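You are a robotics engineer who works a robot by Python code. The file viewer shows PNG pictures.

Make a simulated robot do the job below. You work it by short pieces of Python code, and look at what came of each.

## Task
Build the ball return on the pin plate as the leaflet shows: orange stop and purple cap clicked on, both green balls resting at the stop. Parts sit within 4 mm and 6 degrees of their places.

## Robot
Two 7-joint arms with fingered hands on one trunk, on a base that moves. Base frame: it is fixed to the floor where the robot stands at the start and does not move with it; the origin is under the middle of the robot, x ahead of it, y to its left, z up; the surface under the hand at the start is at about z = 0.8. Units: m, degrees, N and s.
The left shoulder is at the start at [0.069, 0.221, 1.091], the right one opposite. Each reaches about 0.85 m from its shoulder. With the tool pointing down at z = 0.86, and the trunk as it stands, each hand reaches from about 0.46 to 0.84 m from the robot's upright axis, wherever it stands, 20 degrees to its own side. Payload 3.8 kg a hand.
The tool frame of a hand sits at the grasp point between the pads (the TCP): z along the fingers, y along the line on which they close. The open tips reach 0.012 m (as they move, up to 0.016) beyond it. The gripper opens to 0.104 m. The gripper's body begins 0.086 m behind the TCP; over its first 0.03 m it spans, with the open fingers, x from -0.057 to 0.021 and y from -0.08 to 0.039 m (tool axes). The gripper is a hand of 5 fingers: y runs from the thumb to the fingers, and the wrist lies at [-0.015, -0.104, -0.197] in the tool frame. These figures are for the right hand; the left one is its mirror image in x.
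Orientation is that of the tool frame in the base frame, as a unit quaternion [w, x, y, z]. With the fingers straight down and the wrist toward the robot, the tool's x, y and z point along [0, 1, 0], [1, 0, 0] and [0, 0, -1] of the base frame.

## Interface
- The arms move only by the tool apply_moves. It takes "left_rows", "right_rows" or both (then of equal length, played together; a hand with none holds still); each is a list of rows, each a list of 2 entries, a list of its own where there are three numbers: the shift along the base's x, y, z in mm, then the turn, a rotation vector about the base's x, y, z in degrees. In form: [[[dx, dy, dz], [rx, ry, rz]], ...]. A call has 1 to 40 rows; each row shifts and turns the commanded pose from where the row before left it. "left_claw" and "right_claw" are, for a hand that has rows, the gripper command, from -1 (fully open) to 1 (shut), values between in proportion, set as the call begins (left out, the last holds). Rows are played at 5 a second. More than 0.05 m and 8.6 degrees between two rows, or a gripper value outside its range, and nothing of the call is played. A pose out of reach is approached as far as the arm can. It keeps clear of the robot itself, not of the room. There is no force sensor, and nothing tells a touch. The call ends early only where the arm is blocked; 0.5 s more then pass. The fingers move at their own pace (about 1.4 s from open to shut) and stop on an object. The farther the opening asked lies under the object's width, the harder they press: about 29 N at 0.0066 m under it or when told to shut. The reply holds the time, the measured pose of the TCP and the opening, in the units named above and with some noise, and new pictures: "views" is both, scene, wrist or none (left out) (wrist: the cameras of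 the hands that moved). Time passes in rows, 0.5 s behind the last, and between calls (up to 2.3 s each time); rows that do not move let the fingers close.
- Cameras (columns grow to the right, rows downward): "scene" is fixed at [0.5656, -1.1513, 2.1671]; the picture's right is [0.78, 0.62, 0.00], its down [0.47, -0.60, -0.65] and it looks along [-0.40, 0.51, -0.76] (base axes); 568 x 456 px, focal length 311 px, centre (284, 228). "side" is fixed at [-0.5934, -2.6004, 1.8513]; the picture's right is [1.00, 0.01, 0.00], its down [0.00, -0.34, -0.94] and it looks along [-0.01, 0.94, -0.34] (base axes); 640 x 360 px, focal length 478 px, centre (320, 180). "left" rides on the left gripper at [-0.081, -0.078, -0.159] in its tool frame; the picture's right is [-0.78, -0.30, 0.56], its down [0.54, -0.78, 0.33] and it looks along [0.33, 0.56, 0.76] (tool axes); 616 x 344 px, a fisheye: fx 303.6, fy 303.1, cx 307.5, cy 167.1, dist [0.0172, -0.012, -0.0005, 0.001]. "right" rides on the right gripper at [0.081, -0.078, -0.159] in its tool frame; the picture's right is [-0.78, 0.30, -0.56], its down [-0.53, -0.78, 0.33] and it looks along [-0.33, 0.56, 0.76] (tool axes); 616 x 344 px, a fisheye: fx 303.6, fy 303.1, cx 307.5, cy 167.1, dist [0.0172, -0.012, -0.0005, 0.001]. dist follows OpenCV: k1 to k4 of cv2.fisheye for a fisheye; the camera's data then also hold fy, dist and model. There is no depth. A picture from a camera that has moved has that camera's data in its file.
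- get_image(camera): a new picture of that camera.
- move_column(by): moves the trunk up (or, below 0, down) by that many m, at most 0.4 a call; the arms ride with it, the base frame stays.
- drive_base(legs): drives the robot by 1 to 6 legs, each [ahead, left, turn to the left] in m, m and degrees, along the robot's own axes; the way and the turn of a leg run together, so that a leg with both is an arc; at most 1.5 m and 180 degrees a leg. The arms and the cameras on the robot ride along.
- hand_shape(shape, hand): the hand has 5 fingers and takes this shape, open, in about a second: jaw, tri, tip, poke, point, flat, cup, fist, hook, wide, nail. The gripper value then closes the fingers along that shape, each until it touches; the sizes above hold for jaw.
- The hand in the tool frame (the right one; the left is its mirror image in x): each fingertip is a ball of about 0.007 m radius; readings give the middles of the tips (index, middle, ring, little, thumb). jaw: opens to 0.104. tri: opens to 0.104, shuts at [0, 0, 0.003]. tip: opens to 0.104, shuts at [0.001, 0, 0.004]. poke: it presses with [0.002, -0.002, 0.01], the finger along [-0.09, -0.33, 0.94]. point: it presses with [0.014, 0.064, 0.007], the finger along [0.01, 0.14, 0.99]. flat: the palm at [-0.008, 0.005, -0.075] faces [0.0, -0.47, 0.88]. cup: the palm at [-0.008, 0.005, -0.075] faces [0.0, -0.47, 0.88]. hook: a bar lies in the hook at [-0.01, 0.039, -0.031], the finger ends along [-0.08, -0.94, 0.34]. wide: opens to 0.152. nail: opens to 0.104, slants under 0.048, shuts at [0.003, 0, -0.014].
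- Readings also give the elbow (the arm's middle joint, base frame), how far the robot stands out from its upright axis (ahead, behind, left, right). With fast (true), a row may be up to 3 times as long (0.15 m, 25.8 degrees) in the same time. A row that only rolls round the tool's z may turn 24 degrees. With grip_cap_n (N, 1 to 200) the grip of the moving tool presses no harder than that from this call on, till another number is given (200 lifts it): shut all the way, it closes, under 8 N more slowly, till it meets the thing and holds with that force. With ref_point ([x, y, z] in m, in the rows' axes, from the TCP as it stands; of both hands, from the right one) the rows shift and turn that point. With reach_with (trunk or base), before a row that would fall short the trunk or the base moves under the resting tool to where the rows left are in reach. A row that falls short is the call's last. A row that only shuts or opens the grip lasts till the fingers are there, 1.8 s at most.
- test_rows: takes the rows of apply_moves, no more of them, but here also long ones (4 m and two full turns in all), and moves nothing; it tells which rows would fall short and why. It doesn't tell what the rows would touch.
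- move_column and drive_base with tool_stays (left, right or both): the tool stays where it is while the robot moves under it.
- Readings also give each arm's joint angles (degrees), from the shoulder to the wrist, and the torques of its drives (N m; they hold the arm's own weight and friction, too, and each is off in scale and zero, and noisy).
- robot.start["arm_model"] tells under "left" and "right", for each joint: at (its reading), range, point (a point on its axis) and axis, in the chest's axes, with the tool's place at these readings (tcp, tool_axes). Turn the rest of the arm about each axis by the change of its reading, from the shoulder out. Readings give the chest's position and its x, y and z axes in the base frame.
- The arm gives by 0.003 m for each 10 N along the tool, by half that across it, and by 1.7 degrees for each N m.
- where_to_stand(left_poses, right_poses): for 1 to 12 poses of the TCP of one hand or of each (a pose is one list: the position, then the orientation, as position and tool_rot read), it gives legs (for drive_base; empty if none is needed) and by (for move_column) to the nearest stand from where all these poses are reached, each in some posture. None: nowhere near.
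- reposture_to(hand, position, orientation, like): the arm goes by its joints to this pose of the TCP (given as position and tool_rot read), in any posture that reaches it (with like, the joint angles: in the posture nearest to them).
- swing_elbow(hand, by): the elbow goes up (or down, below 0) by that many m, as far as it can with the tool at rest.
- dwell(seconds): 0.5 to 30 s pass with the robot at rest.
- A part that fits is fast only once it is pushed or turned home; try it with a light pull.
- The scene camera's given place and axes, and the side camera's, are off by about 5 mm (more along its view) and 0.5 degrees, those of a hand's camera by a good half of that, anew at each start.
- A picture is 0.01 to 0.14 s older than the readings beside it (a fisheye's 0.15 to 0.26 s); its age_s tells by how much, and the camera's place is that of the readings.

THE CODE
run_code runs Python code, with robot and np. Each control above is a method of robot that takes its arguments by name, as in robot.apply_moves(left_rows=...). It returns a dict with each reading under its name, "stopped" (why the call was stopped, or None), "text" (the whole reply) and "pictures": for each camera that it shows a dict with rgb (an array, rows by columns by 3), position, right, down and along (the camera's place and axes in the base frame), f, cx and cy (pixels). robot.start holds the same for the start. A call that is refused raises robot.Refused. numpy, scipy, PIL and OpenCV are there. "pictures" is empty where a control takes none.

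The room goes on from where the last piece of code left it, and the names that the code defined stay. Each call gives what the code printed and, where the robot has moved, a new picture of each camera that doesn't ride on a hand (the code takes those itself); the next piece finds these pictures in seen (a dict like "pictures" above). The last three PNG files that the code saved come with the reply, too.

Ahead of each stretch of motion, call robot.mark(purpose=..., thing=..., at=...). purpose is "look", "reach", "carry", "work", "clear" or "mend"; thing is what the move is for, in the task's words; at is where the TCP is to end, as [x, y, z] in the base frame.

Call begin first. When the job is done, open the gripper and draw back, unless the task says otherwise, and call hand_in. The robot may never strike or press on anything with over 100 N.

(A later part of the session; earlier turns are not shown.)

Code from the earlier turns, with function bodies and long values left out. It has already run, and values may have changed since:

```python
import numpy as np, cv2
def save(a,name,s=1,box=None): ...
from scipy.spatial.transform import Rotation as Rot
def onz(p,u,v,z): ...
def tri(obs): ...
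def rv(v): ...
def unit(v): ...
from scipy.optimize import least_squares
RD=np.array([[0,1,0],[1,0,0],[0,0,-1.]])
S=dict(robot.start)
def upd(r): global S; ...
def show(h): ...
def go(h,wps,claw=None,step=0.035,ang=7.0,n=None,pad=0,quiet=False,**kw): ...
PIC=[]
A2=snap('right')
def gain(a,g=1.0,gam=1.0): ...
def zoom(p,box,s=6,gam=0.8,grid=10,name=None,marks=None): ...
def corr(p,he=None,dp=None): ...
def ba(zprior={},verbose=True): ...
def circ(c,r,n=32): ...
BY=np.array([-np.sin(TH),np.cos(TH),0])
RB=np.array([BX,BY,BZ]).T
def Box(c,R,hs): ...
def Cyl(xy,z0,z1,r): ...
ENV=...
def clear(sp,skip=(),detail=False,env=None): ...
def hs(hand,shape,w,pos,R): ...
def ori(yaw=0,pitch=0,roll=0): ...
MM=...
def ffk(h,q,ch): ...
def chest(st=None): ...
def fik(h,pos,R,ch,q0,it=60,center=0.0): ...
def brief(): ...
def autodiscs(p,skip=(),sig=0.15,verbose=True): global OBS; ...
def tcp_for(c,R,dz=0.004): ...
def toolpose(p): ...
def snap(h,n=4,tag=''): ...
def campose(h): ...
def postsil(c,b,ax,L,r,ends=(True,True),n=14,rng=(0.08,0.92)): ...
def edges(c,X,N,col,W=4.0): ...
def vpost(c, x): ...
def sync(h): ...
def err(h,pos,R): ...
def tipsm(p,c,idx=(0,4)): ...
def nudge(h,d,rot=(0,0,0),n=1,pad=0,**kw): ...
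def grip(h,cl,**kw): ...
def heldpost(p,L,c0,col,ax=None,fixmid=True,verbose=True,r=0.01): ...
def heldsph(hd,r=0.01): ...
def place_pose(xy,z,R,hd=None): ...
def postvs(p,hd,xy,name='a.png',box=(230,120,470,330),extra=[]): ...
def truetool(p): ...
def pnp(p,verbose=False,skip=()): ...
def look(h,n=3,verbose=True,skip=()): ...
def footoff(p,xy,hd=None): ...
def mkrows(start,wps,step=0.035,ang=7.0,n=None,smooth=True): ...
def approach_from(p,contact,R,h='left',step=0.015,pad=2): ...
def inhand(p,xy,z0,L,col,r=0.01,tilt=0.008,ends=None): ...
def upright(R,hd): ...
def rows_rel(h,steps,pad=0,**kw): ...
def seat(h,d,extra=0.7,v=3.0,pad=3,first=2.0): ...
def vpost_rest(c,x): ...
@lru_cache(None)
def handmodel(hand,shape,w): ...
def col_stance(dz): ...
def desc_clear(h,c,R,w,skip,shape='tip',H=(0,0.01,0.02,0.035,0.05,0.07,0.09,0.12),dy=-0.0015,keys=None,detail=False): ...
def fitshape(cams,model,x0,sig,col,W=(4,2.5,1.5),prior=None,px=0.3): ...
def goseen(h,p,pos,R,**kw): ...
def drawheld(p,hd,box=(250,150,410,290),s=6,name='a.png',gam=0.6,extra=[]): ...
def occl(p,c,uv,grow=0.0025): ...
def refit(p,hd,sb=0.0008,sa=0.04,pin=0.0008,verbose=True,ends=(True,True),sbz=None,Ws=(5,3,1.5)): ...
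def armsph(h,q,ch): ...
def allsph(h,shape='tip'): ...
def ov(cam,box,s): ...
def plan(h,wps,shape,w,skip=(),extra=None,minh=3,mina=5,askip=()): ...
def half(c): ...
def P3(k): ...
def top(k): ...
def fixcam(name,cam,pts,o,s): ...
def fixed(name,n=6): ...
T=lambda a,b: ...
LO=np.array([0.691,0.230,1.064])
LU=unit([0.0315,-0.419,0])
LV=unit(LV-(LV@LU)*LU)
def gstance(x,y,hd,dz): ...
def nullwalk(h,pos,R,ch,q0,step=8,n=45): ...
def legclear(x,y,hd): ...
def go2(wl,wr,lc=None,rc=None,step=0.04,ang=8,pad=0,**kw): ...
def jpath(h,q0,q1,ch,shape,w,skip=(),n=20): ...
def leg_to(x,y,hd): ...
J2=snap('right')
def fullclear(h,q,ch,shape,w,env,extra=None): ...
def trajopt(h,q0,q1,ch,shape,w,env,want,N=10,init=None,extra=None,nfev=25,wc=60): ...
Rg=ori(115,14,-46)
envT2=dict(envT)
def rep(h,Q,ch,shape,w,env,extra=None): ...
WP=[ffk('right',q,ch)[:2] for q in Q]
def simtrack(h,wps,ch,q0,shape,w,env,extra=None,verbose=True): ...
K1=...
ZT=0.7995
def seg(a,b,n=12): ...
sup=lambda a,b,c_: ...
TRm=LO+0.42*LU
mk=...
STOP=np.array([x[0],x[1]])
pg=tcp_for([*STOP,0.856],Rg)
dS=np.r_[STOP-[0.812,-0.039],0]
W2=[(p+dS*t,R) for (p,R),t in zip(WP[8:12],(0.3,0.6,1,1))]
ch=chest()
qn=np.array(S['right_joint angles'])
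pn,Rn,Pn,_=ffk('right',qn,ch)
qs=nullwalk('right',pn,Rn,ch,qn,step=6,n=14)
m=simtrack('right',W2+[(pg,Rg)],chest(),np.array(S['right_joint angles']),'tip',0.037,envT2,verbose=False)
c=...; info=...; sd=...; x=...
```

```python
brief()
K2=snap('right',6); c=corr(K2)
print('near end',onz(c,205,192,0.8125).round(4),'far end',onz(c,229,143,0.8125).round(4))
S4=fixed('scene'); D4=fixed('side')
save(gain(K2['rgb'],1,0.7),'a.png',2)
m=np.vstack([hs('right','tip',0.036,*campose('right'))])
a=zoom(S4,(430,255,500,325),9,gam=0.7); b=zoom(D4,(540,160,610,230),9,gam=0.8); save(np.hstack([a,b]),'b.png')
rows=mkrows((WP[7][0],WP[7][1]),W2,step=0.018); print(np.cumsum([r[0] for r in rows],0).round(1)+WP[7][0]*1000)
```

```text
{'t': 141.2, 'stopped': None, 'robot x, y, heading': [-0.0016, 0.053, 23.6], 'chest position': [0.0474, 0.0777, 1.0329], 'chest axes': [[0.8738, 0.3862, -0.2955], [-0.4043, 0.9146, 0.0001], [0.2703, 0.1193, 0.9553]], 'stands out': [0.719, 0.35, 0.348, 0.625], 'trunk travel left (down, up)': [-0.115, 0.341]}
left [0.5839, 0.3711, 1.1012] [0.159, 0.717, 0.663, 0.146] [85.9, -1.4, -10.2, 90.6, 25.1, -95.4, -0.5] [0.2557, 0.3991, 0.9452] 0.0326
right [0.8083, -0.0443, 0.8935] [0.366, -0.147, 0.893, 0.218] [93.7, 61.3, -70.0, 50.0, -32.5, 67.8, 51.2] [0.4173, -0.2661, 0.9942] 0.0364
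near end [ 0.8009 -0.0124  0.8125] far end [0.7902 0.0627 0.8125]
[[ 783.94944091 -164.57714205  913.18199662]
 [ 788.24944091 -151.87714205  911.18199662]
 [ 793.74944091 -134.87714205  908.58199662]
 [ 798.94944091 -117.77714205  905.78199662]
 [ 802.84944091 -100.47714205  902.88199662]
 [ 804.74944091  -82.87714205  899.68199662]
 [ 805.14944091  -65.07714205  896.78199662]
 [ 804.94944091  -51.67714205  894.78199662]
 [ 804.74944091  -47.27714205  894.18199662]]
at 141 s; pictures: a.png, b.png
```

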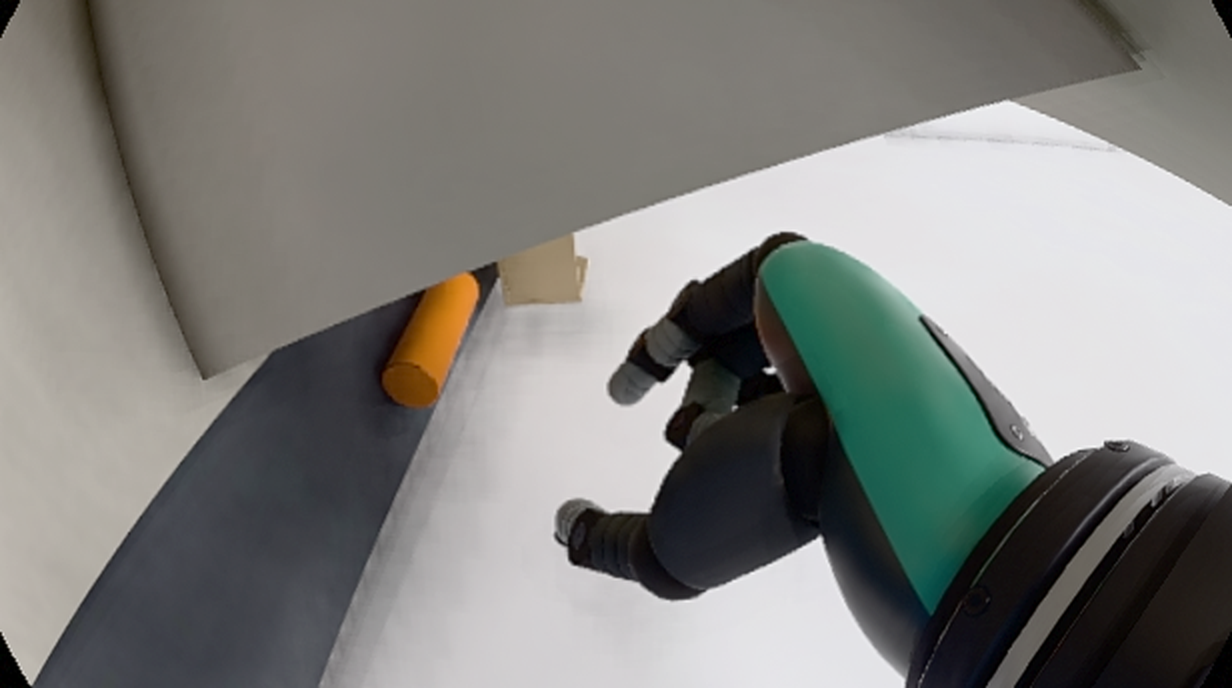

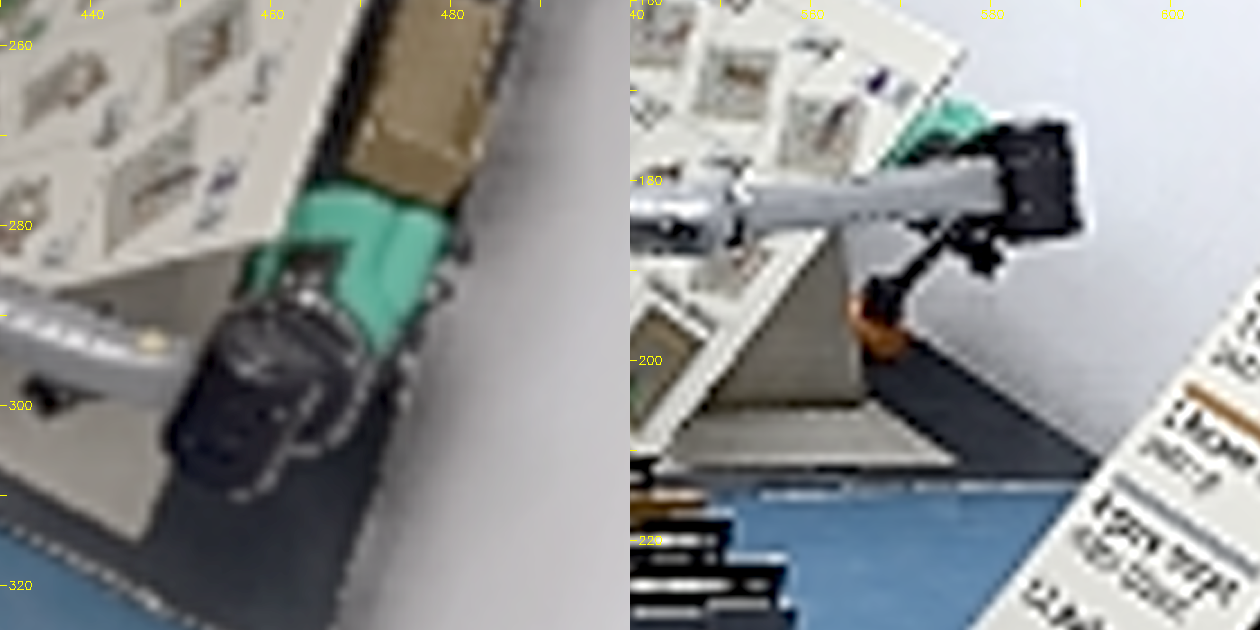

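```python
def lying(c,x): return postsil(c,np.array(x[:3]),np.array([np.cos(x[3]),np.sin(x[3]),0]),x[4],x[5],ends=(True,False),rng=(0.05,0.6))
xs,sd,info,M=fitshape([corr(K2)],lying,[0.801,-0.0124,0.8125,np.radians(98),0.072,0.012],[0.005,0.005,0.001,0.1,0,0.0001],'o'); print(xs.round(4),np.degrees(xs[3]),sd.round(4),info)
SA=np.array([np.cos(xs[3]),np.sin(xs[3]),0]); SB=xs[:3].copy()
def Rod(b,a,L,r):
    def f(X):
        d=X-b; t=d@a; q=np.stack([np.linalg.norm(d-t[...,None]*a,axis=-1)-r,np.abs(t-L/2)-L/2],-1); return np.linalg.norm(np.maximum(q,0),axis=-1)+np.minimum(q.max(-1),0)
    return f
ENV['stop']=Rod(SB,SA,0.072,0.012)
# leaflet and support from the close pictures
cK1,cK2=corr(K1),corr(K2)
sf=tri([(cK1,346/2,268/2),(cK2,204/2,379/2)]); print('support foot',sf)
print('support edge', [tri([(cK1,822/2,92/2),(cK2,u/2,v/2)]) for u,v in [(1005,100),(1060,87),(1140,69)]])
print('tr',tri([(cK1,1137/2,299/2),(corr(A2),230+373/3,40+68/3),(corr(PIC[4]),100+387/3,160+127/3)]))
envT={k:ENV[k] for k in ['leaflet','bench','rampC','rampD','bridge','strips','sign','support','wallB','leafbase','rampB']}
envH={k:ENV[k] for k in ['leaflet','bench','support','wallB','leafbase','rampB']}
ch=chest(); sh=ch[0]+ch[1]@[0.0397,-0.2213,0]; print(sh)
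Rs=Rot.random(60000,random_state=1).as_matrix(); wv=np.array([-0.015,-0.104,-0.197])
res=[]
for R in Rs[(np.abs(Rs[:,:,1]@SA)<0.45)&(np.abs(Rs[:,2,1])<0.3)]:
    pos=SB+SA*0.012+[0,0,0.002]-R@[0,0,0.0035]; w=pos+R@wv
    if w[1]>-0.11 or w[0]>0.80 or w[2]<0.84: continue
    res.append((clear(hs('right','tip',0.032,pos,R),env=envH),R,pos,w))
res.sort(key=lambda a:-a[0])
for a in res[:6]: print(round(a[0]*1000,1),a[3].round(3),a[1][:,1].round(2),clear(hs('right','tip',0.032,a[2],a[1]),env=envH,detail=3))
```

```text
[ 0.8017 -0.0114  0.8116  1.7255  0.072   0.0119] 98.86423975061368 [0.0008 0.0013 0.0007 0.0058 0.     0.0001] (37, 36, 0.07)
support foot (array([ 0.74251574, -0.10474245,  0.80566937]), [array([0.2, 1.5]), array([-0.2, -2.6])])
support edge [(array([ 0.69884245, -0.06857827,  0.99894019]), [array([-0.7, -1.1]), array([1. , 1.8])]), (array([ 0.69153638, -0.09935541,  0.99174774]), [array([0.4, 0.8]), array([-0.7, -1.4])]), (array([ 0.68453416, -0.12881254,  0.98468507]), [array([1.5, 3.2]), array([-2.9, -6.4])])]
tr (array([ 0.71849497, -0.18628236,  1.06550118]), [array([-1.4, -0.1]), array([-0.7, -1.6]), array([1.3, 1.2])])
[ 0.17155232 -0.1093768   1.02114202]
4.1 [ 0.728 -0.169  0.946] [0.98 0.21 0.01] {'support': np.float64(4.1), 'bench': np.float64(6.3), 'wallB': np.float64(6.3)}
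3.6 [ 0.741 -0.14   0.981] [ 0.97  0.22 -0.09] {'wallB': np.float64(3.6), 'bench': np.float64(4.0), 'support': np.float64(7.7)}
3.5 [ 0.736 -0.143  0.977] [ 0.96  0.29 -0.01] {'wallB': np.float64(3.5), 'support': np.float64(4.4), 'bench': np.float64(5.9)}
3.3 [ 0.741 -0.167  0.954] [ 0.96  0.28 -0.  ] {'wallB': np.float64(3.3), 'bench': np.float64(6.1), 'support': np.float64(11.9)}
3.1 [ 0.738 -0.146  0.974] [ 0.98  0.15 -0.13] {'wallB': np.float64(3.1), 'bench': np.float64(3.1), 'support': np.float64(6.6)}
2.9 [ 0.736 -0.137  0.982] [ 0.98  0.13 -0.14] {'bench': np.float64(2.9), 'wallB': np.float64(3.1), 'support': np.float64(3.6)}
at 141 s; pictures: none, as the robot has not moved
```

```python
LO=np.array([0.6875,0.2335,1.0655]); LU=unit([0.0315,-0.419,0]); LV=unit(np.array([0.5405,0.2225,0.803])-LO); LV=unit(LV-(LV@LU)*LU); LN=np.cross(LU,LV); LN*=np.sign(LN[2]); RL=np.array([LU,LV,LN]).T
ENV['leaflet']=Box(LO+0.21*LU+0.151*LV-0.002*LN,RL,[0.2115,0.153,0.0025])
sa,sb_=np.array([0.7435,-0.103,0.803]),np.array([0.6915,-0.101,0.992]); sz=unit(sb_-sa); sz=unit(sz-(sz@BY)*BY)
ENV['support']=Box((sa+sb_)/2+BY*0.125,np.array([np.cross(BY,sz),BY,sz]).T,[0.003,0.126,0.10])
envT={k:ENV[k] for k in ['leaflet','bench','rampC','rampD','bridge','strips','sign','support','wallB','leafbase','rampB']}
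from scipy.optimize import minimize
def optpose(h,q0,ch,shape,w,tipv,target,env,extra_cost=None,it=60):
    """maximise clearance with tool point tipv at target"""
    def f(q):
        p,R,_,_=ffk(h,q,ch); c=fullclear(h,q,ch,shape,w,env); r=[(p+R@tipv-target)*1000,np.exp(-np.clip(c,-0.03,1)/0.008)*2,(q-q0)*0.002]
        if extra_cost: r.append(extra_cost(p,R))
        return np.concatenate(r)
    lo=MM[h]['rng'][:,0]+5; hi=MM[h]['rng'][:,1]-5; lo[3]=25
    return least_squares(f,np.clip(q0,lo+0.1,hi-0.1),bounds=(lo,hi),x_scale=10,max_nfev=it).x
qn=np.array(S['right_joint angles'])
def yprs(R):
    e=Rot.from_matrix(R@RD.T).as_euler('ZYX',degrees=True); return np.round([e[0],-e[1],e[2]])
print('drag')
for w in (0.07,0.1):
  for s_ in (0.012,0.025):
    tgt=SB+SA*s_+[0,0,0.0195]
    q=optpose('right',qn,ch,'tip',w,np.array([0,w/2+0.007,0.003]),tgt,envT); p,R,P_,_=ffk('right',q,ch)
    print(w,s_,q.round(),yprs(R),(p+R@[0,w/2+0.007,0.003]-tgt).round(4),'wrist',P_[5].round(3),{k:round(v*1000) for k,v in zip(envT,fullclear('right',q,ch,'tip',w,envT)) if v<0.03})
print('pinch')
tgt=SB+SA*0.011+[0,0,0.003]
for stn in [None,(0.005,0.0,14,-0.1),(0.02,-0.08,4,-0.12)]:
    c2=ch if stn is None else gstance(*stn)
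    q0_=fik('right',tcp_for(tgt,res[0][1]),res[0][1],c2,np.array([90,60,-80,50,-30,30,170.]))[0]
    for seed in (q0_,fik('right',tcp_for(tgt,res[0][1]),res[0][1],c2,np.array([90,60,-80,50,140,-30,0.]))[0]):
        q=optpose('right',seed,c2,'tip',0.031,np.array([0,0,0.0035]),tgt,envT,lambda p,R:[(R[:,1]@SA)*3,R[2,1]*3]); p,R,P_,_=ffk('right',q,c2)
        print(stn,q.round(),yprs(R),(p+R@[0,0,0.0035]-tgt).round(4),'wrist',P_[5].round(3),{k:round(v*1000) for k,v in zip(envT,fullclear('right',q,c2,'tip',0.031,envT)) if v<0.03})
```

```text
drag
0.07 0.012 [ 91.  58. -73.  47. -36.  65.  41.] [119.   7. -50.] [ 0. -0.  0.] wrist [ 0.752 -0.21   0.953] {'leaflet': 14, 'bench': 14, 'support': 13, 'wallB': 17}
0.07 0.025 [ 89.  55. -71.  44. -32.  67.  34.] [122.   8. -54.] [ 0. -0.  0.] wrist [ 0.755 -0.207  0.938] {'leaflet': 10, 'bench': 12, 'support': 11, 'wallB': 13, 'leafbase': 19}
0.1 0.012 [ 92.  59. -73.  50. -42.  62.  50.] [113.   5. -45.] [-0. -0.  0.] wrist [ 0.747 -0.211  0.969] {'leaflet': 14, 'bench': 14, 'support': 17, 'wallB': 15}
0.1 0.025 [ 95.  61. -82.  53. -31.  58.  42.] [115.   6. -50.] [-0. -0.  0.] wrist [ 0.742 -0.206  0.955] {'leaflet': 11, 'bench': 12, 'support': 12, 'wallB': 12}
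pinch
None [ 105.   58. -111.   50.   -1.   45.  147.] [18.  7. 53.] [-0.0002 -0.0002  0.0004] wrist [ 0.74  -0.198  0.909] {'leaflet': 5, 'bench': 1, 'support': 5, 'wallB': 2, 'leafbase': 20}
None [ 86.  58. -73.  51. 145. -48. -17.] [18.  6. 52.] [-0.0002 -0.0002  0.0004] wrist [ 0.741 -0.195  0.916] {'leaflet': 4, 'bench': 2, 'support': 7, 'wallB': 2, 'leafbase': 21}
(0.005, 0.0, 14, -0.1) [ 114.   36. -122.   47.   -1.   39.  159.] [17.  4. 51.] [-0.0002 -0.0001  0.0003] wrist [ 0.739 -0.191  0.922] {'leaflet': 5, 'bench': 2, 'support': 7, 'wallB': 3, 'leafbase': 21}
(0.005, 0.0, 14, -0.1) [ 98.  39. -83.  48. 133. -43.   0.] [16.  3. 49.] [-0.0001 -0.0001  0.0002] wrist [ 0.738 -0.186  0.929] {'leaflet': 5, 'bench': 3, 'support': 8, 'wallB': 4, 'leafbase': 21}
(0.02, -0.08, 4, -0.12) [ 115.    6. -135.   30.   17.   40.  162.] [16.  4. 51.] [-0.0001 -0.0002  0.0003] wrist [ 0.738 -0.191  0.921] {'leaflet': 5, 'bench': 2, 'support': 6, 'wallB': 3, 'leafbase': 21}
(0.02, -0.08, 4, -0.12) [104.  13. -87.  36. 129. -39.   9.] [13.  3. 49.] [-0.0001 -0.0001  0.0002] wrist [ 0.73  -0.183  0.93 ] {'leaflet': 5, 'bench': 3, 'support': 6, 'wallB': 7, 'leafbase': 21}
at 141 s; pictures: none, as the robot has not moved
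```

```python
sync('right'); ch=chest(); qn=np.array(S['right_joint angles'])
Rd=ori(114,6,-48); tipv=np.array([0.0003,0.058,0.0016])
cpt=SB+SA*0.022+[0,0,0.019]
pd_=cpt-Rd@tipv
envT2=dict(envT); envT2['stop']=ENV['stop']
W3=[(pd_+[0.002,-0.004,0.035],Rd,0.008),(pd_+[0,0,0.012],Rd,0.005)]
m=simtrack('right',W3+[(pd_,Rd)],ch,qn,'tip',0.102,envT); print(m)
print('open in place',{k:round(v*1000) for k,v in zip(envT,fullclear('right',qn,ch,'tip',0.102,envT)) if v<0.03})
if m>0.008:
    robot.mark(purpose='mend',thing='orange stop',at=pd_.tolist())
    go('right',W3,claw=-1,pad=5)
    K3=snap('right'); c=corr(K3); print(K3['tips'][[0,4]])
    x,sd,info,M=fitshape([c],lying,xs,[0.003,0.003,0.0005,0.03,0,0.0001],'o'); print(x.round(4),sd.round(4),info)
    a=np.array([np.cos(x[3]),np.sin(x[3]),0]); tp=K3['tcp']+K3['R']@K3['tips'][0]; d=tp-x[:3]; print('tip along, across, up',(np.array([d@a,d@np.cross(a,[0,0,1]),d[2]])*1000).round(1))
    zoom(c,(180,60,400,330),4,name='a.png',gam=0.7,marks=tipsm(K3,c)+[seg(x[:3]+[0,0,0.012],x[:3]+a*0.072+[0,0,0.012]),seg(tp,tp-[0,0,0.02])])
```

```text
[ 0.823 -0.047  0.861] [ 95.  60. -74.  51. -41.  62.  50.] True {'leaflet': 13, 'support': 26, 'wallB': 10}
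[ 0.821 -0.043  0.838] [ 92.  60. -73.  52. -39.  60.  48.] True {'leaflet': 11, 'bench': 22, 'support': 18, 'wallB': 12}
[ 0.821 -0.043  0.826] [ 91.  60. -73.  51. -38.  60.  47.] True {'leaflet': 11, 'bench': 10, 'support': 15, 'wallB': 12}
0.010362482280537426
open in place {'leaflet': 22, 'support': 23, 'wallB': 25}
right t 144.7 pos [ 0.8212 -0.0415  0.839 ] err mm [0.3 1.3 1.2] rot err [ 0.  -0.2  0.2] w 0.0933 q [95.3, 61.0, -78.4, 52.6, -36.0, 59.7, 47.0] elbow [0.4202, -0.2629, 0.9888] tq [17.58, 1.33, 6.01, 0.12, 1.01, 0.1, -0.33] stopped None
[[ 0.0003  0.0591  0.0019]
 [ 0.0006 -0.0588  0.0018]]
[ 0.8026 -0.0112  0.8113  1.7604  0.072   0.0118] [0.0007 0.001  0.0004 0.0084 0.     0.0001] (37, 33, 0.16)
tip along, across, up [22.3 -0.7 31.1]
at 145 s; pictures: scene, side, a.png
```

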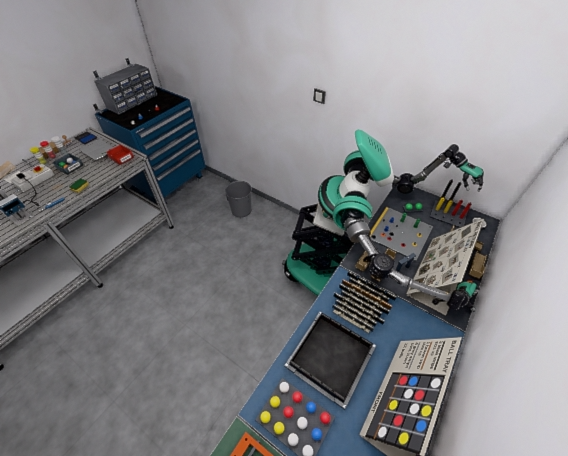

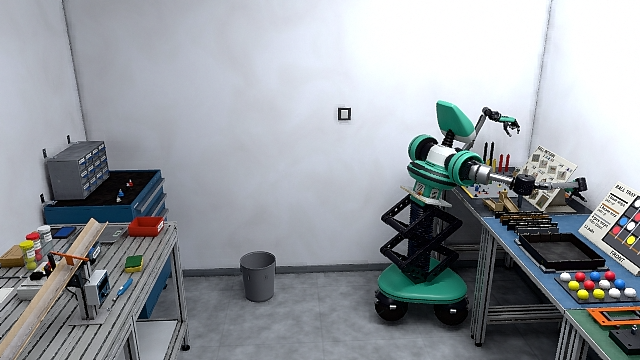

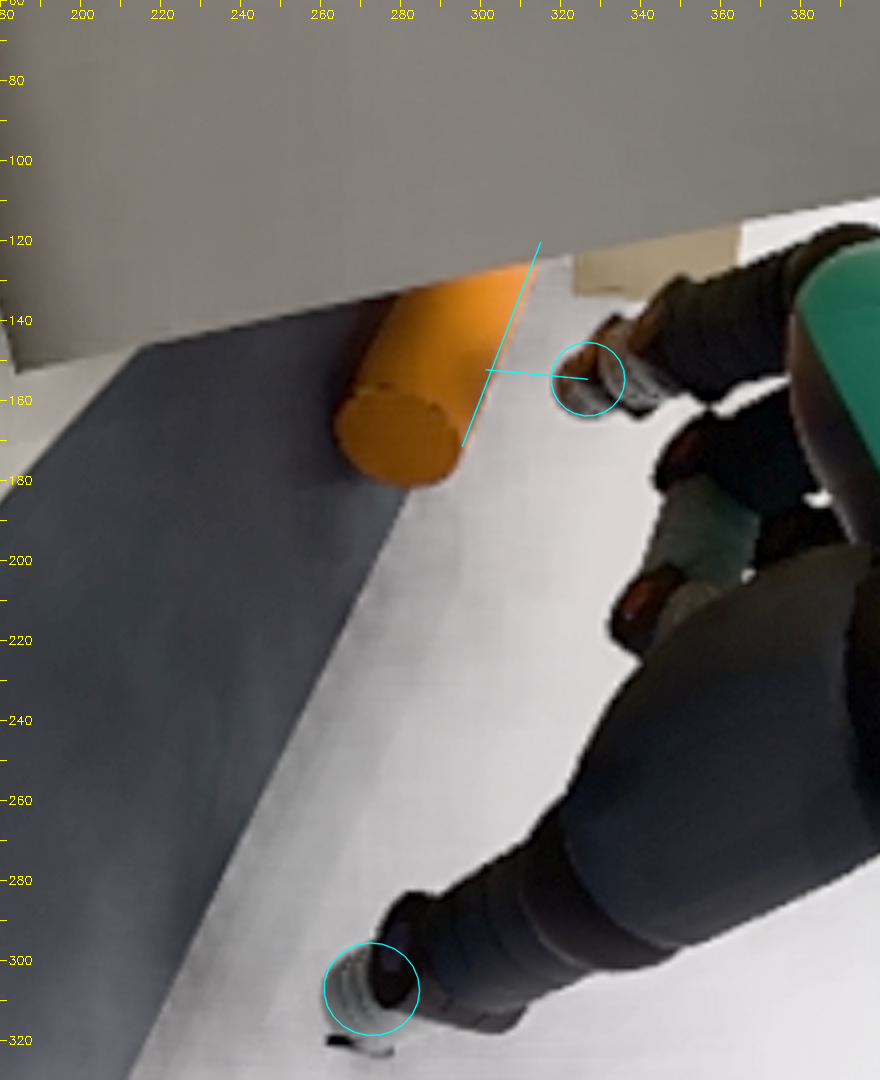

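```python
def stopstate(x0,name=None,W=(6,3,1.5),sig=[0.006,0.006,0.0005,0.06,0,0.0001]):
    p=snap('right'); c=corr(p); x,sd,info,M=fitshape([c],lying,x0,sig,'o',W=W)
    a=np.array([np.cos(x[3]),np.sin(x[3]),0]); tp=p['tcp']+p['R']@p['tips'][0]; d=tp-x[:3]
    print('stop',x[:3].round(4),np.degrees(x[3]).round(1),info,'tip along, across, up',(np.array([d@a,d@np.cross(a,[0,0,1]),d[2]])*1000).round(1),'idx',p['tips'][0],'tq',S['right_joint torques'])
    im=zoom(c,(200,70,380,250),3.5,name=name,gam=0.7,marks=tipsm(p,c,(0,))+[seg(x[:3]+[0,0,0.012],x[:3]+a*0.072+[0,0,0.012])]); return x,im,p
rows_rel('right',[[0.5,0,-4],[0,0,-4],[0,0,-3],[0,0,-2],[0,0,-0.8]],pad=3)
x1,i1,_=stopstate(x)
dd=-unit([np.cos(np.radians(96)),np.sin(np.radians(96)),0])
rows_rel('right',[dd*2]+[dd*4]*4+[dd*2],pad=3)
x0=x1.copy(); x0[:3]+=dd*0.02
x2,i2,_=stopstate(x0)
save(np.hstack([i1,i2]),'a.png')
```

```text
stop [ 0.8026 -0.0116  0.8115] 98.6 (30, 26, 0.13) tip along, across, up [22.8 -3.6 17. ] idx [0.0003 0.0591 0.0019] tq [16.86, 1.79, 5.75, 0.14, 0.8, 0.09, -0.31]
stop [ 0.8076 -0.0153  0.8114] 92.4 (23, 18, 0.34) tip along, across, up [ 3.2 -8.3 17.9] idx [0.0008 0.0545 0.0029] tq [15.91, 1.36, 4.64, -0.26, 0.28, -0.02, -0.35]
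at 152 s; pictures: scene, side, a.png
```

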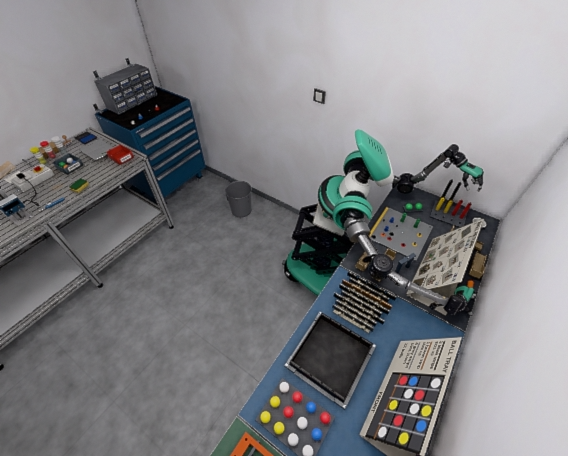

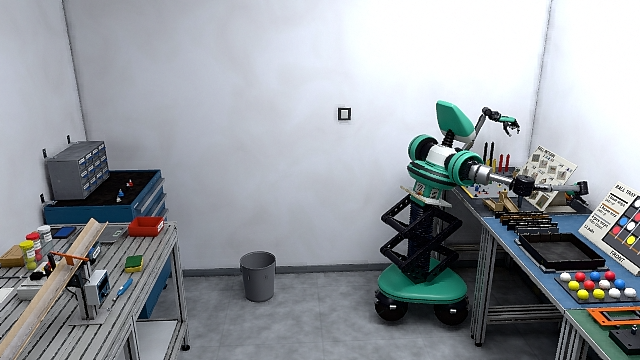

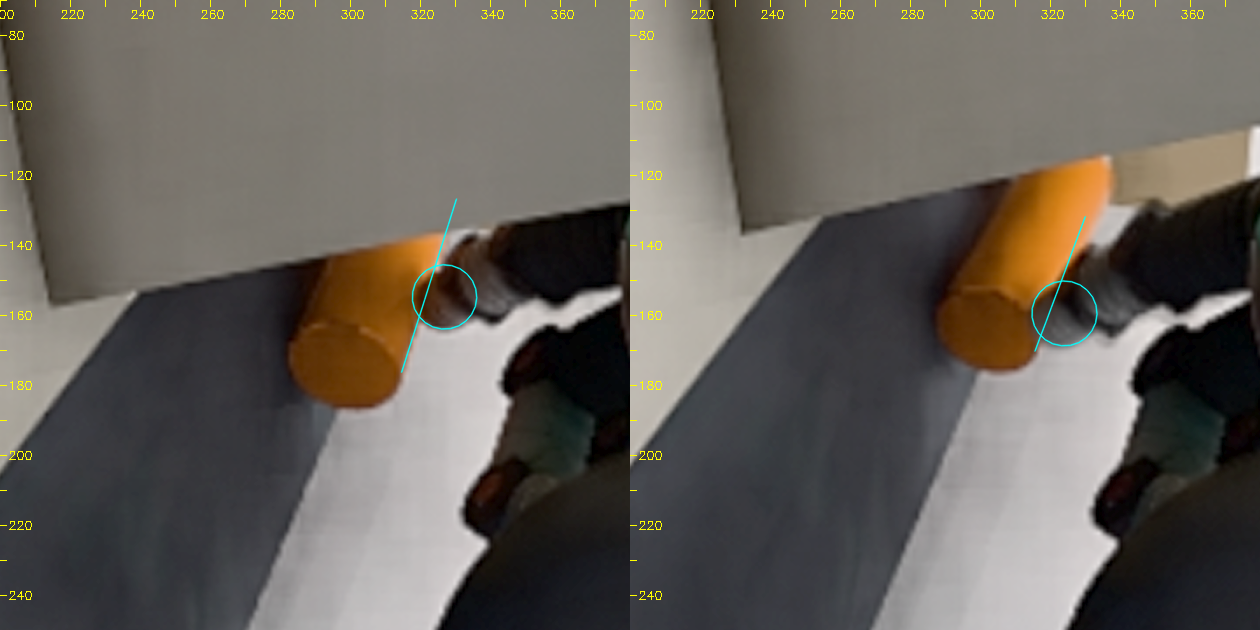

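```python
import inspect
K4=snap('right')
save(K4['rgb'] if isinstance(K4,dict) else K4,'k4.png',s=2)
ps=robot.get_image(camera='scene')
print(ps.keys())
pic=ps['pictures']['scene']
save(pic['rgb'],'scene.png',s=2)
print(S.keys())
for k in S: 
    if k not in ('text','pictures'): print(k,S[k])
```

```text
dict_keys(['stopped', 'text', 'taken', 'pictures'])
dict_keys(['stopped', 'text', 't', 'left_position', 'left_tool_rot', 'left_grip_width', 'left_shape', 'left_fingertips', 'left_joint angles', 'left_joint torques', 'left_elbow', 'right_position', 'right_tool_rot', 'right_grip_width', 'right_shape', 'right_fingertips', 'right_joint angles', 'right_joint torques', 'right_elbow', 'trunk travel left (down, up)', 'robot x, y, heading', 'stands out', 'chest position', 'chest axes', 'pictures', 'arm_model', "right joints allow a turn about the tool's z of", 'stopped in leg 1', "left joints allow a turn about the tool's z of"])
stopped None
t 151.9
left_position [0.5834, 0.3712, 1.1015]
left_tool_rot [0.159, 0.717, 0.663, 0.146]
left_grip_width 0.0326
left_shape tip
left_fingertips [[-0.0016, 0.0241, 0.0045], [0.0083, -0.0039, -0.047], [0.0245, -0.0075, -0.054], [0.0363, -0.0086, -0.0613], [0.0002, -0.0241, 0.0024]]
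left_joint angles [86.7, -1.4, -10.1, 90.5, 25.1, -95.8, -0.3]
left_joint torques [17.07, -2.18, 2.66, 5.16, 0.03, 1.13, 0.11]
left_elbow [0.2556, 0.3974, 0.9433]
right_position [0.8218, -0.0613, 0.8256]
right_tool_rot [0.389, -0.171, 0.895, 0.134]
right_grip_width 0.0961
right_shape tip
right_fingertips [[0.0008, 0.0545, 0.0029], [-0.0089, -0.0037, -0.0463], [-0.0246, -0.0066, -0.0548], [-0.0366, -0.0077, -0.0625], [0.0006, -0.0588, 0.0018]]
right_joint angles [93.1, 61.1, -77.3, 49.5, -34.4, 62.0, 43.6]
right_joint torques [15.91, 1.36, 4.64, -0.26, 0.28, -0.02, -0.35]
right_elbow [0.4201, -0.2603, 0.9838]
trunk travel left (down, up) [-0.115, 0.341]
robot x, y, heading [-0.0016, 0.053, 23.6]
stands out [0.721, 0.35, 0.348, 0.623]
chest position [0.0485, 0.0774, 1.0305]
chest axes [[0.8725, 0.3855, -0.3001], [-0.4042, 0.9147, -0.0002], [0.2744, 0.1215, 0.9539]]
arm_model {'left': {'at': [15.1, 67.99, 48.29, 113.81, 77.75, -108.28, 7.16], 'range': [[-66.0, 170.0], [-23.0, 147.0], [-147.0, 147.0], [2.0, 144.0], [-164.0, 164.0], [-115.0, 115.0], [-172.0, 172.0]], 'point': [[0.0397, 0.1519, 0.0002], [0.0397, 0.2209, 0.0002], [0.0482, 0.3022, -0.0315], [0.0819, 0.5, -0.0805], [0.1302, 0.516, 0.0159], [0.2157, 0.4896, 0.2202], [0.2571, 0.4895, 0.1841]], 'axis': [[0.0, -1.0, -0.0001], [0.9654, 0.0, 0.2608], [-0.0977, -0.9271, 0.3618], [0.8815, -0.2493, -0.4009], [-0.3831, 0.1184, -0.9161], [-0.0826, -0.9922, -0.0937], [-0.7534, 0.0006, 0.6575]], 'slides': [False, False, False, False, False, False, False], 'tcp': [0.3585, 0.4744, 0.0487], 'tool_axes': [[0.0007, 1.0, -0.0002], [0.9785, -0.0006, 0.206], [0.206, -0.0003, -0.9785]]}, 'right': {'at': [115.08, 12.84, -63.86, 96.57, -112.32, 111.44, -105.95], 'range': [[-66.0, 170.0], [-23.0, 147.0], [-147.0, 147.0], [2.0, 144.0], [-164.0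, 164.0], [-115.0, 115.0], [-172.0, 172.0]], 'point': [[0.0397, -0.1522, 0.0002], [0.0397, -0.2213, 0.0002], [0.117, -0.2407, 0.0364], [0.2973, -0.2603, 0.1352], [0.312, -0.1699, 0.1945], [0.2881, 0.0297, 0.2911], [0.3295, 0.0297, 0.2549]], 'axis': [[0.0, -1.0, -0.0001], [0.4241, 0.0001, -0.9056], [0.883, -0.2222, 0.4135], [-0.4694, -0.4297, 0.7714], [-0.1073, 0.8949, 0.4332], [-0.6325, 0.2748, -0.7242], [0.7533, 0.0003, -0.6577]], 'slides': [False, False, False, False, False, False, False], 'tcp': [0.4309, 0.0448, 0.1196], 'tool_axes': [[-0.0002, 1.0, 0.0002], [0.9786, 0.0001, 0.2058], [0.2058, 0.0003, -0.9786]]}}
right joints allow a turn about the tool's z of [310.0, -210.0]
stopped in leg 1 the robot was blocked (the scanner: something stands in the base's way); the commanded pose is now the measured one
left joints allow a turn about the tool's z of [180.0, -230.0]
at 155 s; pictures: k4.png, scene.png
```

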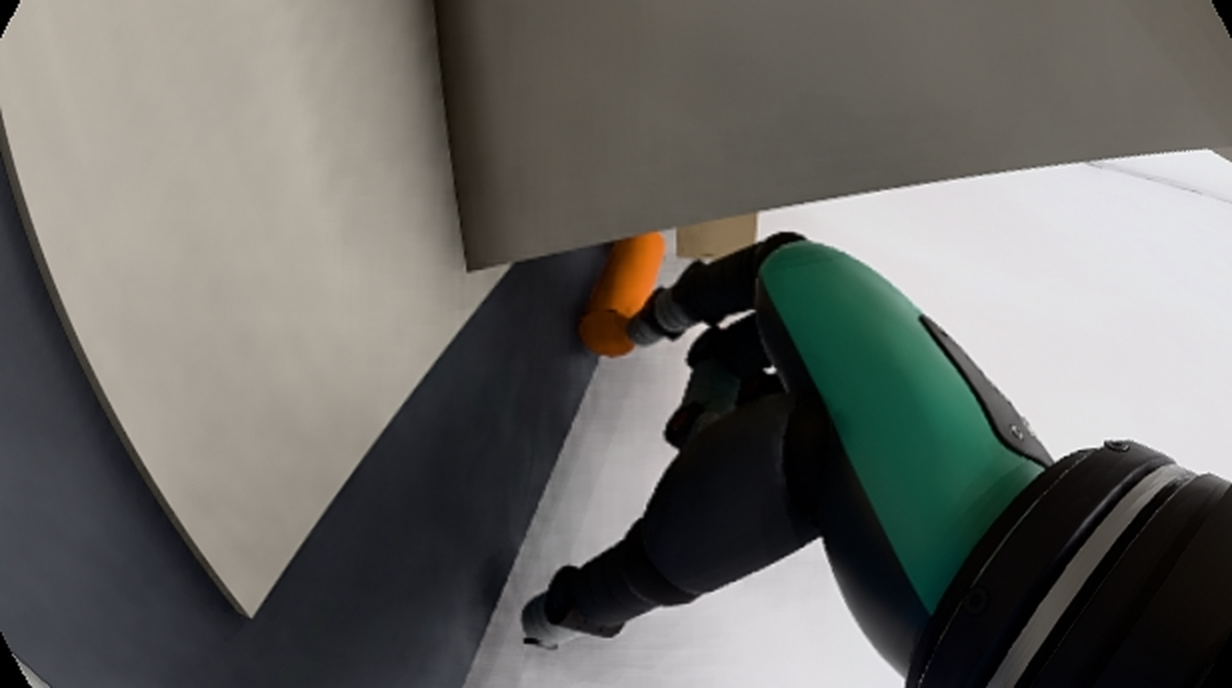

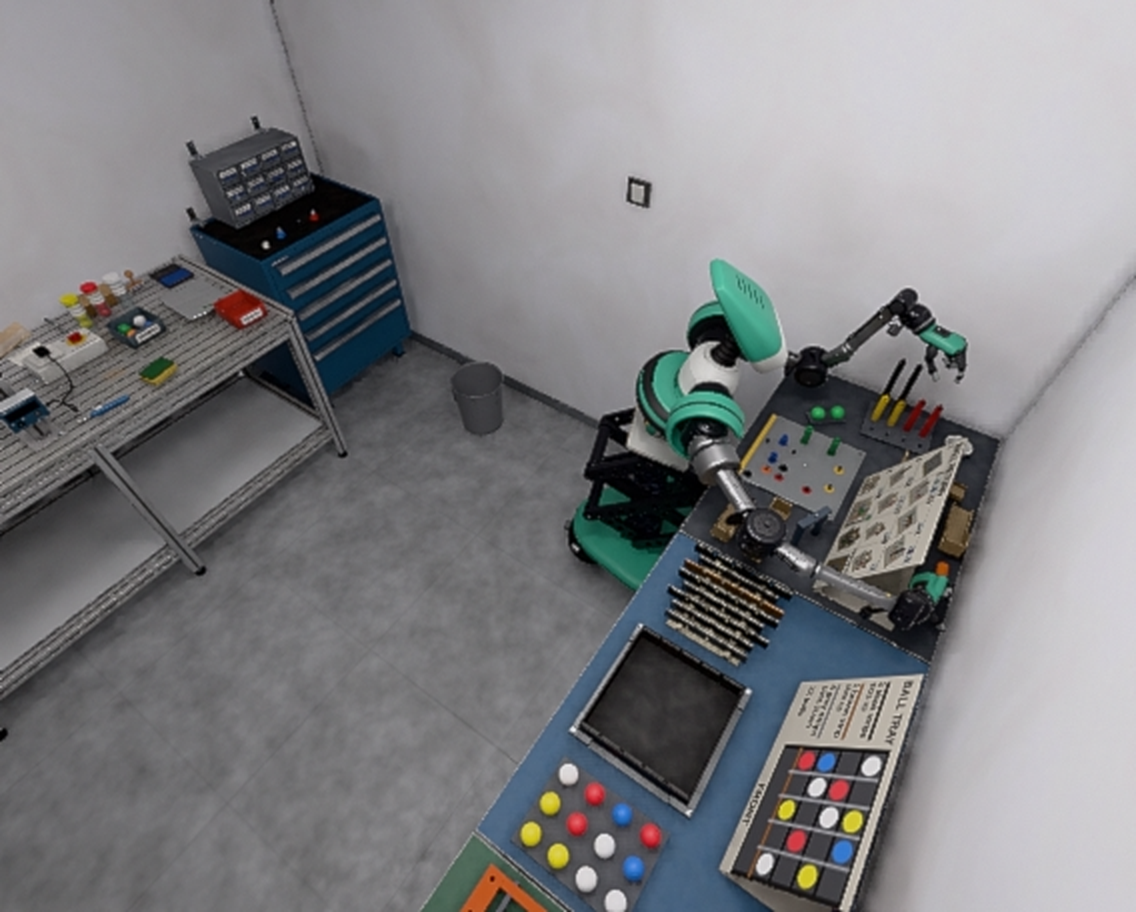

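```python
ch=chest(); q=np.array(S['right_joint angles'])
print(type(ch),ch)
print(ffk('right',q,ch)[:2] if True else '')
hm=handmodel('right','tip',0.036); print(type(hm), np.shape(hm)); 
np.set_printoptions(precision=4,suppress=True,linewidth=160)
print(np.array(hm)*1000 if not isinstance(hm,tuple) else hm)
print(armsph('right',q,ch))
print(fullclear('right',q,ch,'tip',0.1,envT))
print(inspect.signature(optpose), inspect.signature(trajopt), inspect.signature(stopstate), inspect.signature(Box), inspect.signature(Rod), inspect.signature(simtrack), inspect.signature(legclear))
print(gstance(-0.0016,0.053,23.6,-0.07))
print(list(envH.keys()), list(envT2.keys()))
for k in ['leaflet','support','bench','rampB','leafbase','sign','wallB']:
    f=ENV[k]; print(k,[ (n,c.cell_contents) for n,c in zip(f.__code__.co_freevars,f.__closure__ or [])])
print(x1,x2)
```

```text
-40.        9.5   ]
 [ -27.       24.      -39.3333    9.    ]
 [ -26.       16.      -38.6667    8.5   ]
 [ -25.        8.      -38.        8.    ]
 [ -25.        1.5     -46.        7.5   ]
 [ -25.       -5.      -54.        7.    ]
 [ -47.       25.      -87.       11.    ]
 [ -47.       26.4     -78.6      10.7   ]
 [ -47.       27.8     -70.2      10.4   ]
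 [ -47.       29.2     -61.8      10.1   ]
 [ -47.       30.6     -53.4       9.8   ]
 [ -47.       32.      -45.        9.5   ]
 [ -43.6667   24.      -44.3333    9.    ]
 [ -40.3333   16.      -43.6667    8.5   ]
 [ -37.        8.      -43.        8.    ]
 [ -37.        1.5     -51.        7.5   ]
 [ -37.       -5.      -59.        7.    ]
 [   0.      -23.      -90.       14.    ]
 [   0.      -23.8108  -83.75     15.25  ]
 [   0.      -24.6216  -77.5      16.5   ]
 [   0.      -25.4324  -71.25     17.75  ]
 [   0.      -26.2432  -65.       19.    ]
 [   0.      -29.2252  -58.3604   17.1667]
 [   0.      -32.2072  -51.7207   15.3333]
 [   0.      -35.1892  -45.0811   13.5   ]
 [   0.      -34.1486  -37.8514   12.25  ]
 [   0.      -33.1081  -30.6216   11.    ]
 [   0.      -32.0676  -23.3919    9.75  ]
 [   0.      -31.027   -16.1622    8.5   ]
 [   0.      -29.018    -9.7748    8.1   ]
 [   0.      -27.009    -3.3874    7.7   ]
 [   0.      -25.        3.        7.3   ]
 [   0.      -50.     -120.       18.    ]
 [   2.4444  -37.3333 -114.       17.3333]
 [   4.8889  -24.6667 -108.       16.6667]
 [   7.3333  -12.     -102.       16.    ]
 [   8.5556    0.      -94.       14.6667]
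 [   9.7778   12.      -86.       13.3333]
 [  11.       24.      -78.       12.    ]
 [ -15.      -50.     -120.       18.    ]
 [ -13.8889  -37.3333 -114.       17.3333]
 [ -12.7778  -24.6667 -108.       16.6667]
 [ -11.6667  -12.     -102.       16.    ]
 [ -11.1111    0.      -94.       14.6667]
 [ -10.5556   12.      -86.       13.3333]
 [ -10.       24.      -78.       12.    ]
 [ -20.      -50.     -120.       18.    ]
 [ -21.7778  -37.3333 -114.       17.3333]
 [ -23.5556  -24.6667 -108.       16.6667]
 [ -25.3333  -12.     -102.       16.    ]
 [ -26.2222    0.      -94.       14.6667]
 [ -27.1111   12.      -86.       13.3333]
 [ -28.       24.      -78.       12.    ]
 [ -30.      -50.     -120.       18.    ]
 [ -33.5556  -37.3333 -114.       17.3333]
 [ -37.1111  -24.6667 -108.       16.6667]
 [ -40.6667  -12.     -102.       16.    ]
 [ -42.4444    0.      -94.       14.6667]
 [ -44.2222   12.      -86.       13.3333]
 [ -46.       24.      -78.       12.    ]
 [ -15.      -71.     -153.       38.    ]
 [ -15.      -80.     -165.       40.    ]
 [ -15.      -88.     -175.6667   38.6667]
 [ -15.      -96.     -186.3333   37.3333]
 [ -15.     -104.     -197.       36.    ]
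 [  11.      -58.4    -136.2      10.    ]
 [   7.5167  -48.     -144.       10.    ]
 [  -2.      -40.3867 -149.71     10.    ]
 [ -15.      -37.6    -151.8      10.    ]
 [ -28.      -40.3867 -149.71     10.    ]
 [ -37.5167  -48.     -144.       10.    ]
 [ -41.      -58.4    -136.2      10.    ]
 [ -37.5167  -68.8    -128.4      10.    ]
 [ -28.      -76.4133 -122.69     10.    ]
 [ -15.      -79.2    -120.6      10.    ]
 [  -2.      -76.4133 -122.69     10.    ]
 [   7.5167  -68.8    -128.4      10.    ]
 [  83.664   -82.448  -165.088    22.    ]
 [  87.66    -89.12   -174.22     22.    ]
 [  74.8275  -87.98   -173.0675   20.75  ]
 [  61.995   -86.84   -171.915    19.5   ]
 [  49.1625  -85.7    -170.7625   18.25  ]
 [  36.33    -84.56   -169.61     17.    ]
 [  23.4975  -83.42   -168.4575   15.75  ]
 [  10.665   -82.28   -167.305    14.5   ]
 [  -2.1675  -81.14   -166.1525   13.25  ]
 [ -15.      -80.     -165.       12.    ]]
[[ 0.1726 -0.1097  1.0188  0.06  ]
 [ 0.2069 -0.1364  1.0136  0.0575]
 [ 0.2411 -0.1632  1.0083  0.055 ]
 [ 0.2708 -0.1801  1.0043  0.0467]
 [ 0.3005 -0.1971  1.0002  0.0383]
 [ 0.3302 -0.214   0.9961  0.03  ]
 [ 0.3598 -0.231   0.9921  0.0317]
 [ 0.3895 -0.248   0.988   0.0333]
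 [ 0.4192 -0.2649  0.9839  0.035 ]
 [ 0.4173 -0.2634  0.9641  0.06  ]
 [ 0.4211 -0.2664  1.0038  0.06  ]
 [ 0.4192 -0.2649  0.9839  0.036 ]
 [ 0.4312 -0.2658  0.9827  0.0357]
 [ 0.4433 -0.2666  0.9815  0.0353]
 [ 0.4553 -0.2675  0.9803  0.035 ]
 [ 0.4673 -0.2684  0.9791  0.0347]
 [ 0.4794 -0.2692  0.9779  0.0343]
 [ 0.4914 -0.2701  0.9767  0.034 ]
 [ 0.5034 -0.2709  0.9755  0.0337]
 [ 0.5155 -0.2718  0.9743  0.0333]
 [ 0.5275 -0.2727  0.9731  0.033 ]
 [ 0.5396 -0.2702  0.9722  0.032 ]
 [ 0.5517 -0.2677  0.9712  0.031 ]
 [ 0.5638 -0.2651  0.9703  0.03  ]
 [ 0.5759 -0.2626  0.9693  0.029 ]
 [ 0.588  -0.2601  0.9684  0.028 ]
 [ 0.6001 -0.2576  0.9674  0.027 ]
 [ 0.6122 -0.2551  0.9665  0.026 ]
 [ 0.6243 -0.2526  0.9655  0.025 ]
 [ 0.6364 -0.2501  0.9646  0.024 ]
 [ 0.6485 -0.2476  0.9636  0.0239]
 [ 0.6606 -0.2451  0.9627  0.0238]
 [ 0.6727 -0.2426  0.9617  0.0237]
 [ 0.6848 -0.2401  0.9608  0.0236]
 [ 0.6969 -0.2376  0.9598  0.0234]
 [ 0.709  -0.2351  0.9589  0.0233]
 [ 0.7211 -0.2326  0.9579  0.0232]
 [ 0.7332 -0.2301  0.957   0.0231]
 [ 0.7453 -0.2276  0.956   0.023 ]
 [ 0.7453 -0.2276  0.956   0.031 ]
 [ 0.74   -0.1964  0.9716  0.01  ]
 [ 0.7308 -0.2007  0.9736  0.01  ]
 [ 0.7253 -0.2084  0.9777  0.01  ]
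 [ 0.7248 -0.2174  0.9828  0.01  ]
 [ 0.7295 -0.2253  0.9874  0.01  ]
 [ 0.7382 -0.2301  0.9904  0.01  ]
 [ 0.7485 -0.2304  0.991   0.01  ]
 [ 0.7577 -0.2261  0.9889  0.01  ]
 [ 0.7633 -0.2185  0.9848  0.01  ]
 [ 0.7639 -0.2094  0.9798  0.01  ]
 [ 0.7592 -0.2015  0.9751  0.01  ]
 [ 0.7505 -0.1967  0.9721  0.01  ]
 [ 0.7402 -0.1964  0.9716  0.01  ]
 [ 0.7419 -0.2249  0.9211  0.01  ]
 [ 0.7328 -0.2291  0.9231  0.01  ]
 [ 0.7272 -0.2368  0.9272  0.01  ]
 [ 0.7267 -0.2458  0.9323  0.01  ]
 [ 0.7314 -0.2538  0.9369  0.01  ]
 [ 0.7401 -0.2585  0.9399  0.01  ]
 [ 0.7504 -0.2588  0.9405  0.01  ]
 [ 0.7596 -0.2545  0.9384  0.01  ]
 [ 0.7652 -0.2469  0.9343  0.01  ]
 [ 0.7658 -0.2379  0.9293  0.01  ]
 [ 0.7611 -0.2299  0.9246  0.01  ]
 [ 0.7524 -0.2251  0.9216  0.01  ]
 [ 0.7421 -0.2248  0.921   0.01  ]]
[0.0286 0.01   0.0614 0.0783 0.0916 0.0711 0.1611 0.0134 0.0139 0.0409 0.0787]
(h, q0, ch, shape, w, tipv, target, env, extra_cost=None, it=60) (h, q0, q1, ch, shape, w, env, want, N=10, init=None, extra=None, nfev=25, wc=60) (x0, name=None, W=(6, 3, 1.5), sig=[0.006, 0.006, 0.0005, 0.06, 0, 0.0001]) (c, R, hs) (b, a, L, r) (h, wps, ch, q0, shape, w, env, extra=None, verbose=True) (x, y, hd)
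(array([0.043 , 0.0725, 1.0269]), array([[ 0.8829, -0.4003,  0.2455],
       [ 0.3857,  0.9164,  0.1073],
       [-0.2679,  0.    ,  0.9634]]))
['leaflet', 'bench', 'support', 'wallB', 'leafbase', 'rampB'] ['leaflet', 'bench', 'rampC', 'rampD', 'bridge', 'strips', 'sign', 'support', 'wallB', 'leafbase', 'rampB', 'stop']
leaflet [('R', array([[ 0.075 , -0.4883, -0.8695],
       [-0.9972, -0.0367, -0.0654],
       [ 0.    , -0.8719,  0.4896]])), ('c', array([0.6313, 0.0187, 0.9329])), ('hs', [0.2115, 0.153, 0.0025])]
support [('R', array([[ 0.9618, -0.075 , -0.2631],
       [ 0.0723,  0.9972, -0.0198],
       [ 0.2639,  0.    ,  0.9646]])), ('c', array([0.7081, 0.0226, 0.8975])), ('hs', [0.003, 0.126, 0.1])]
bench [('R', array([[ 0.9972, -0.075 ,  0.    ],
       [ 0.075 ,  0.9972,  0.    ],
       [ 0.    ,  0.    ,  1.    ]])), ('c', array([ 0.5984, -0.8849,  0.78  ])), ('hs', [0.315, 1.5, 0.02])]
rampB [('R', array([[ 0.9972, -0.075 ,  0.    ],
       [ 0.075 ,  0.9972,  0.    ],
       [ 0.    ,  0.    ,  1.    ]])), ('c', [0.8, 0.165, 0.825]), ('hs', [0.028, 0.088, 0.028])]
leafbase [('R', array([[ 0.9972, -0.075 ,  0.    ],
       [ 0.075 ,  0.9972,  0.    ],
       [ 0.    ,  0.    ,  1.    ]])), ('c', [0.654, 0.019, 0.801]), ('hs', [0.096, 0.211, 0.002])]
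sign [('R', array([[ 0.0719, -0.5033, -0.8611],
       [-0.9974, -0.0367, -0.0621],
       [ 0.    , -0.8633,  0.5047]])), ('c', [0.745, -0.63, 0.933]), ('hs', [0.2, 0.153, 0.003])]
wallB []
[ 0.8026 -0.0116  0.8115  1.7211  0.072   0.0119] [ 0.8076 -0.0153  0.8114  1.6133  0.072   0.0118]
at 155 s; pictures: none, as the robot has not moved
```

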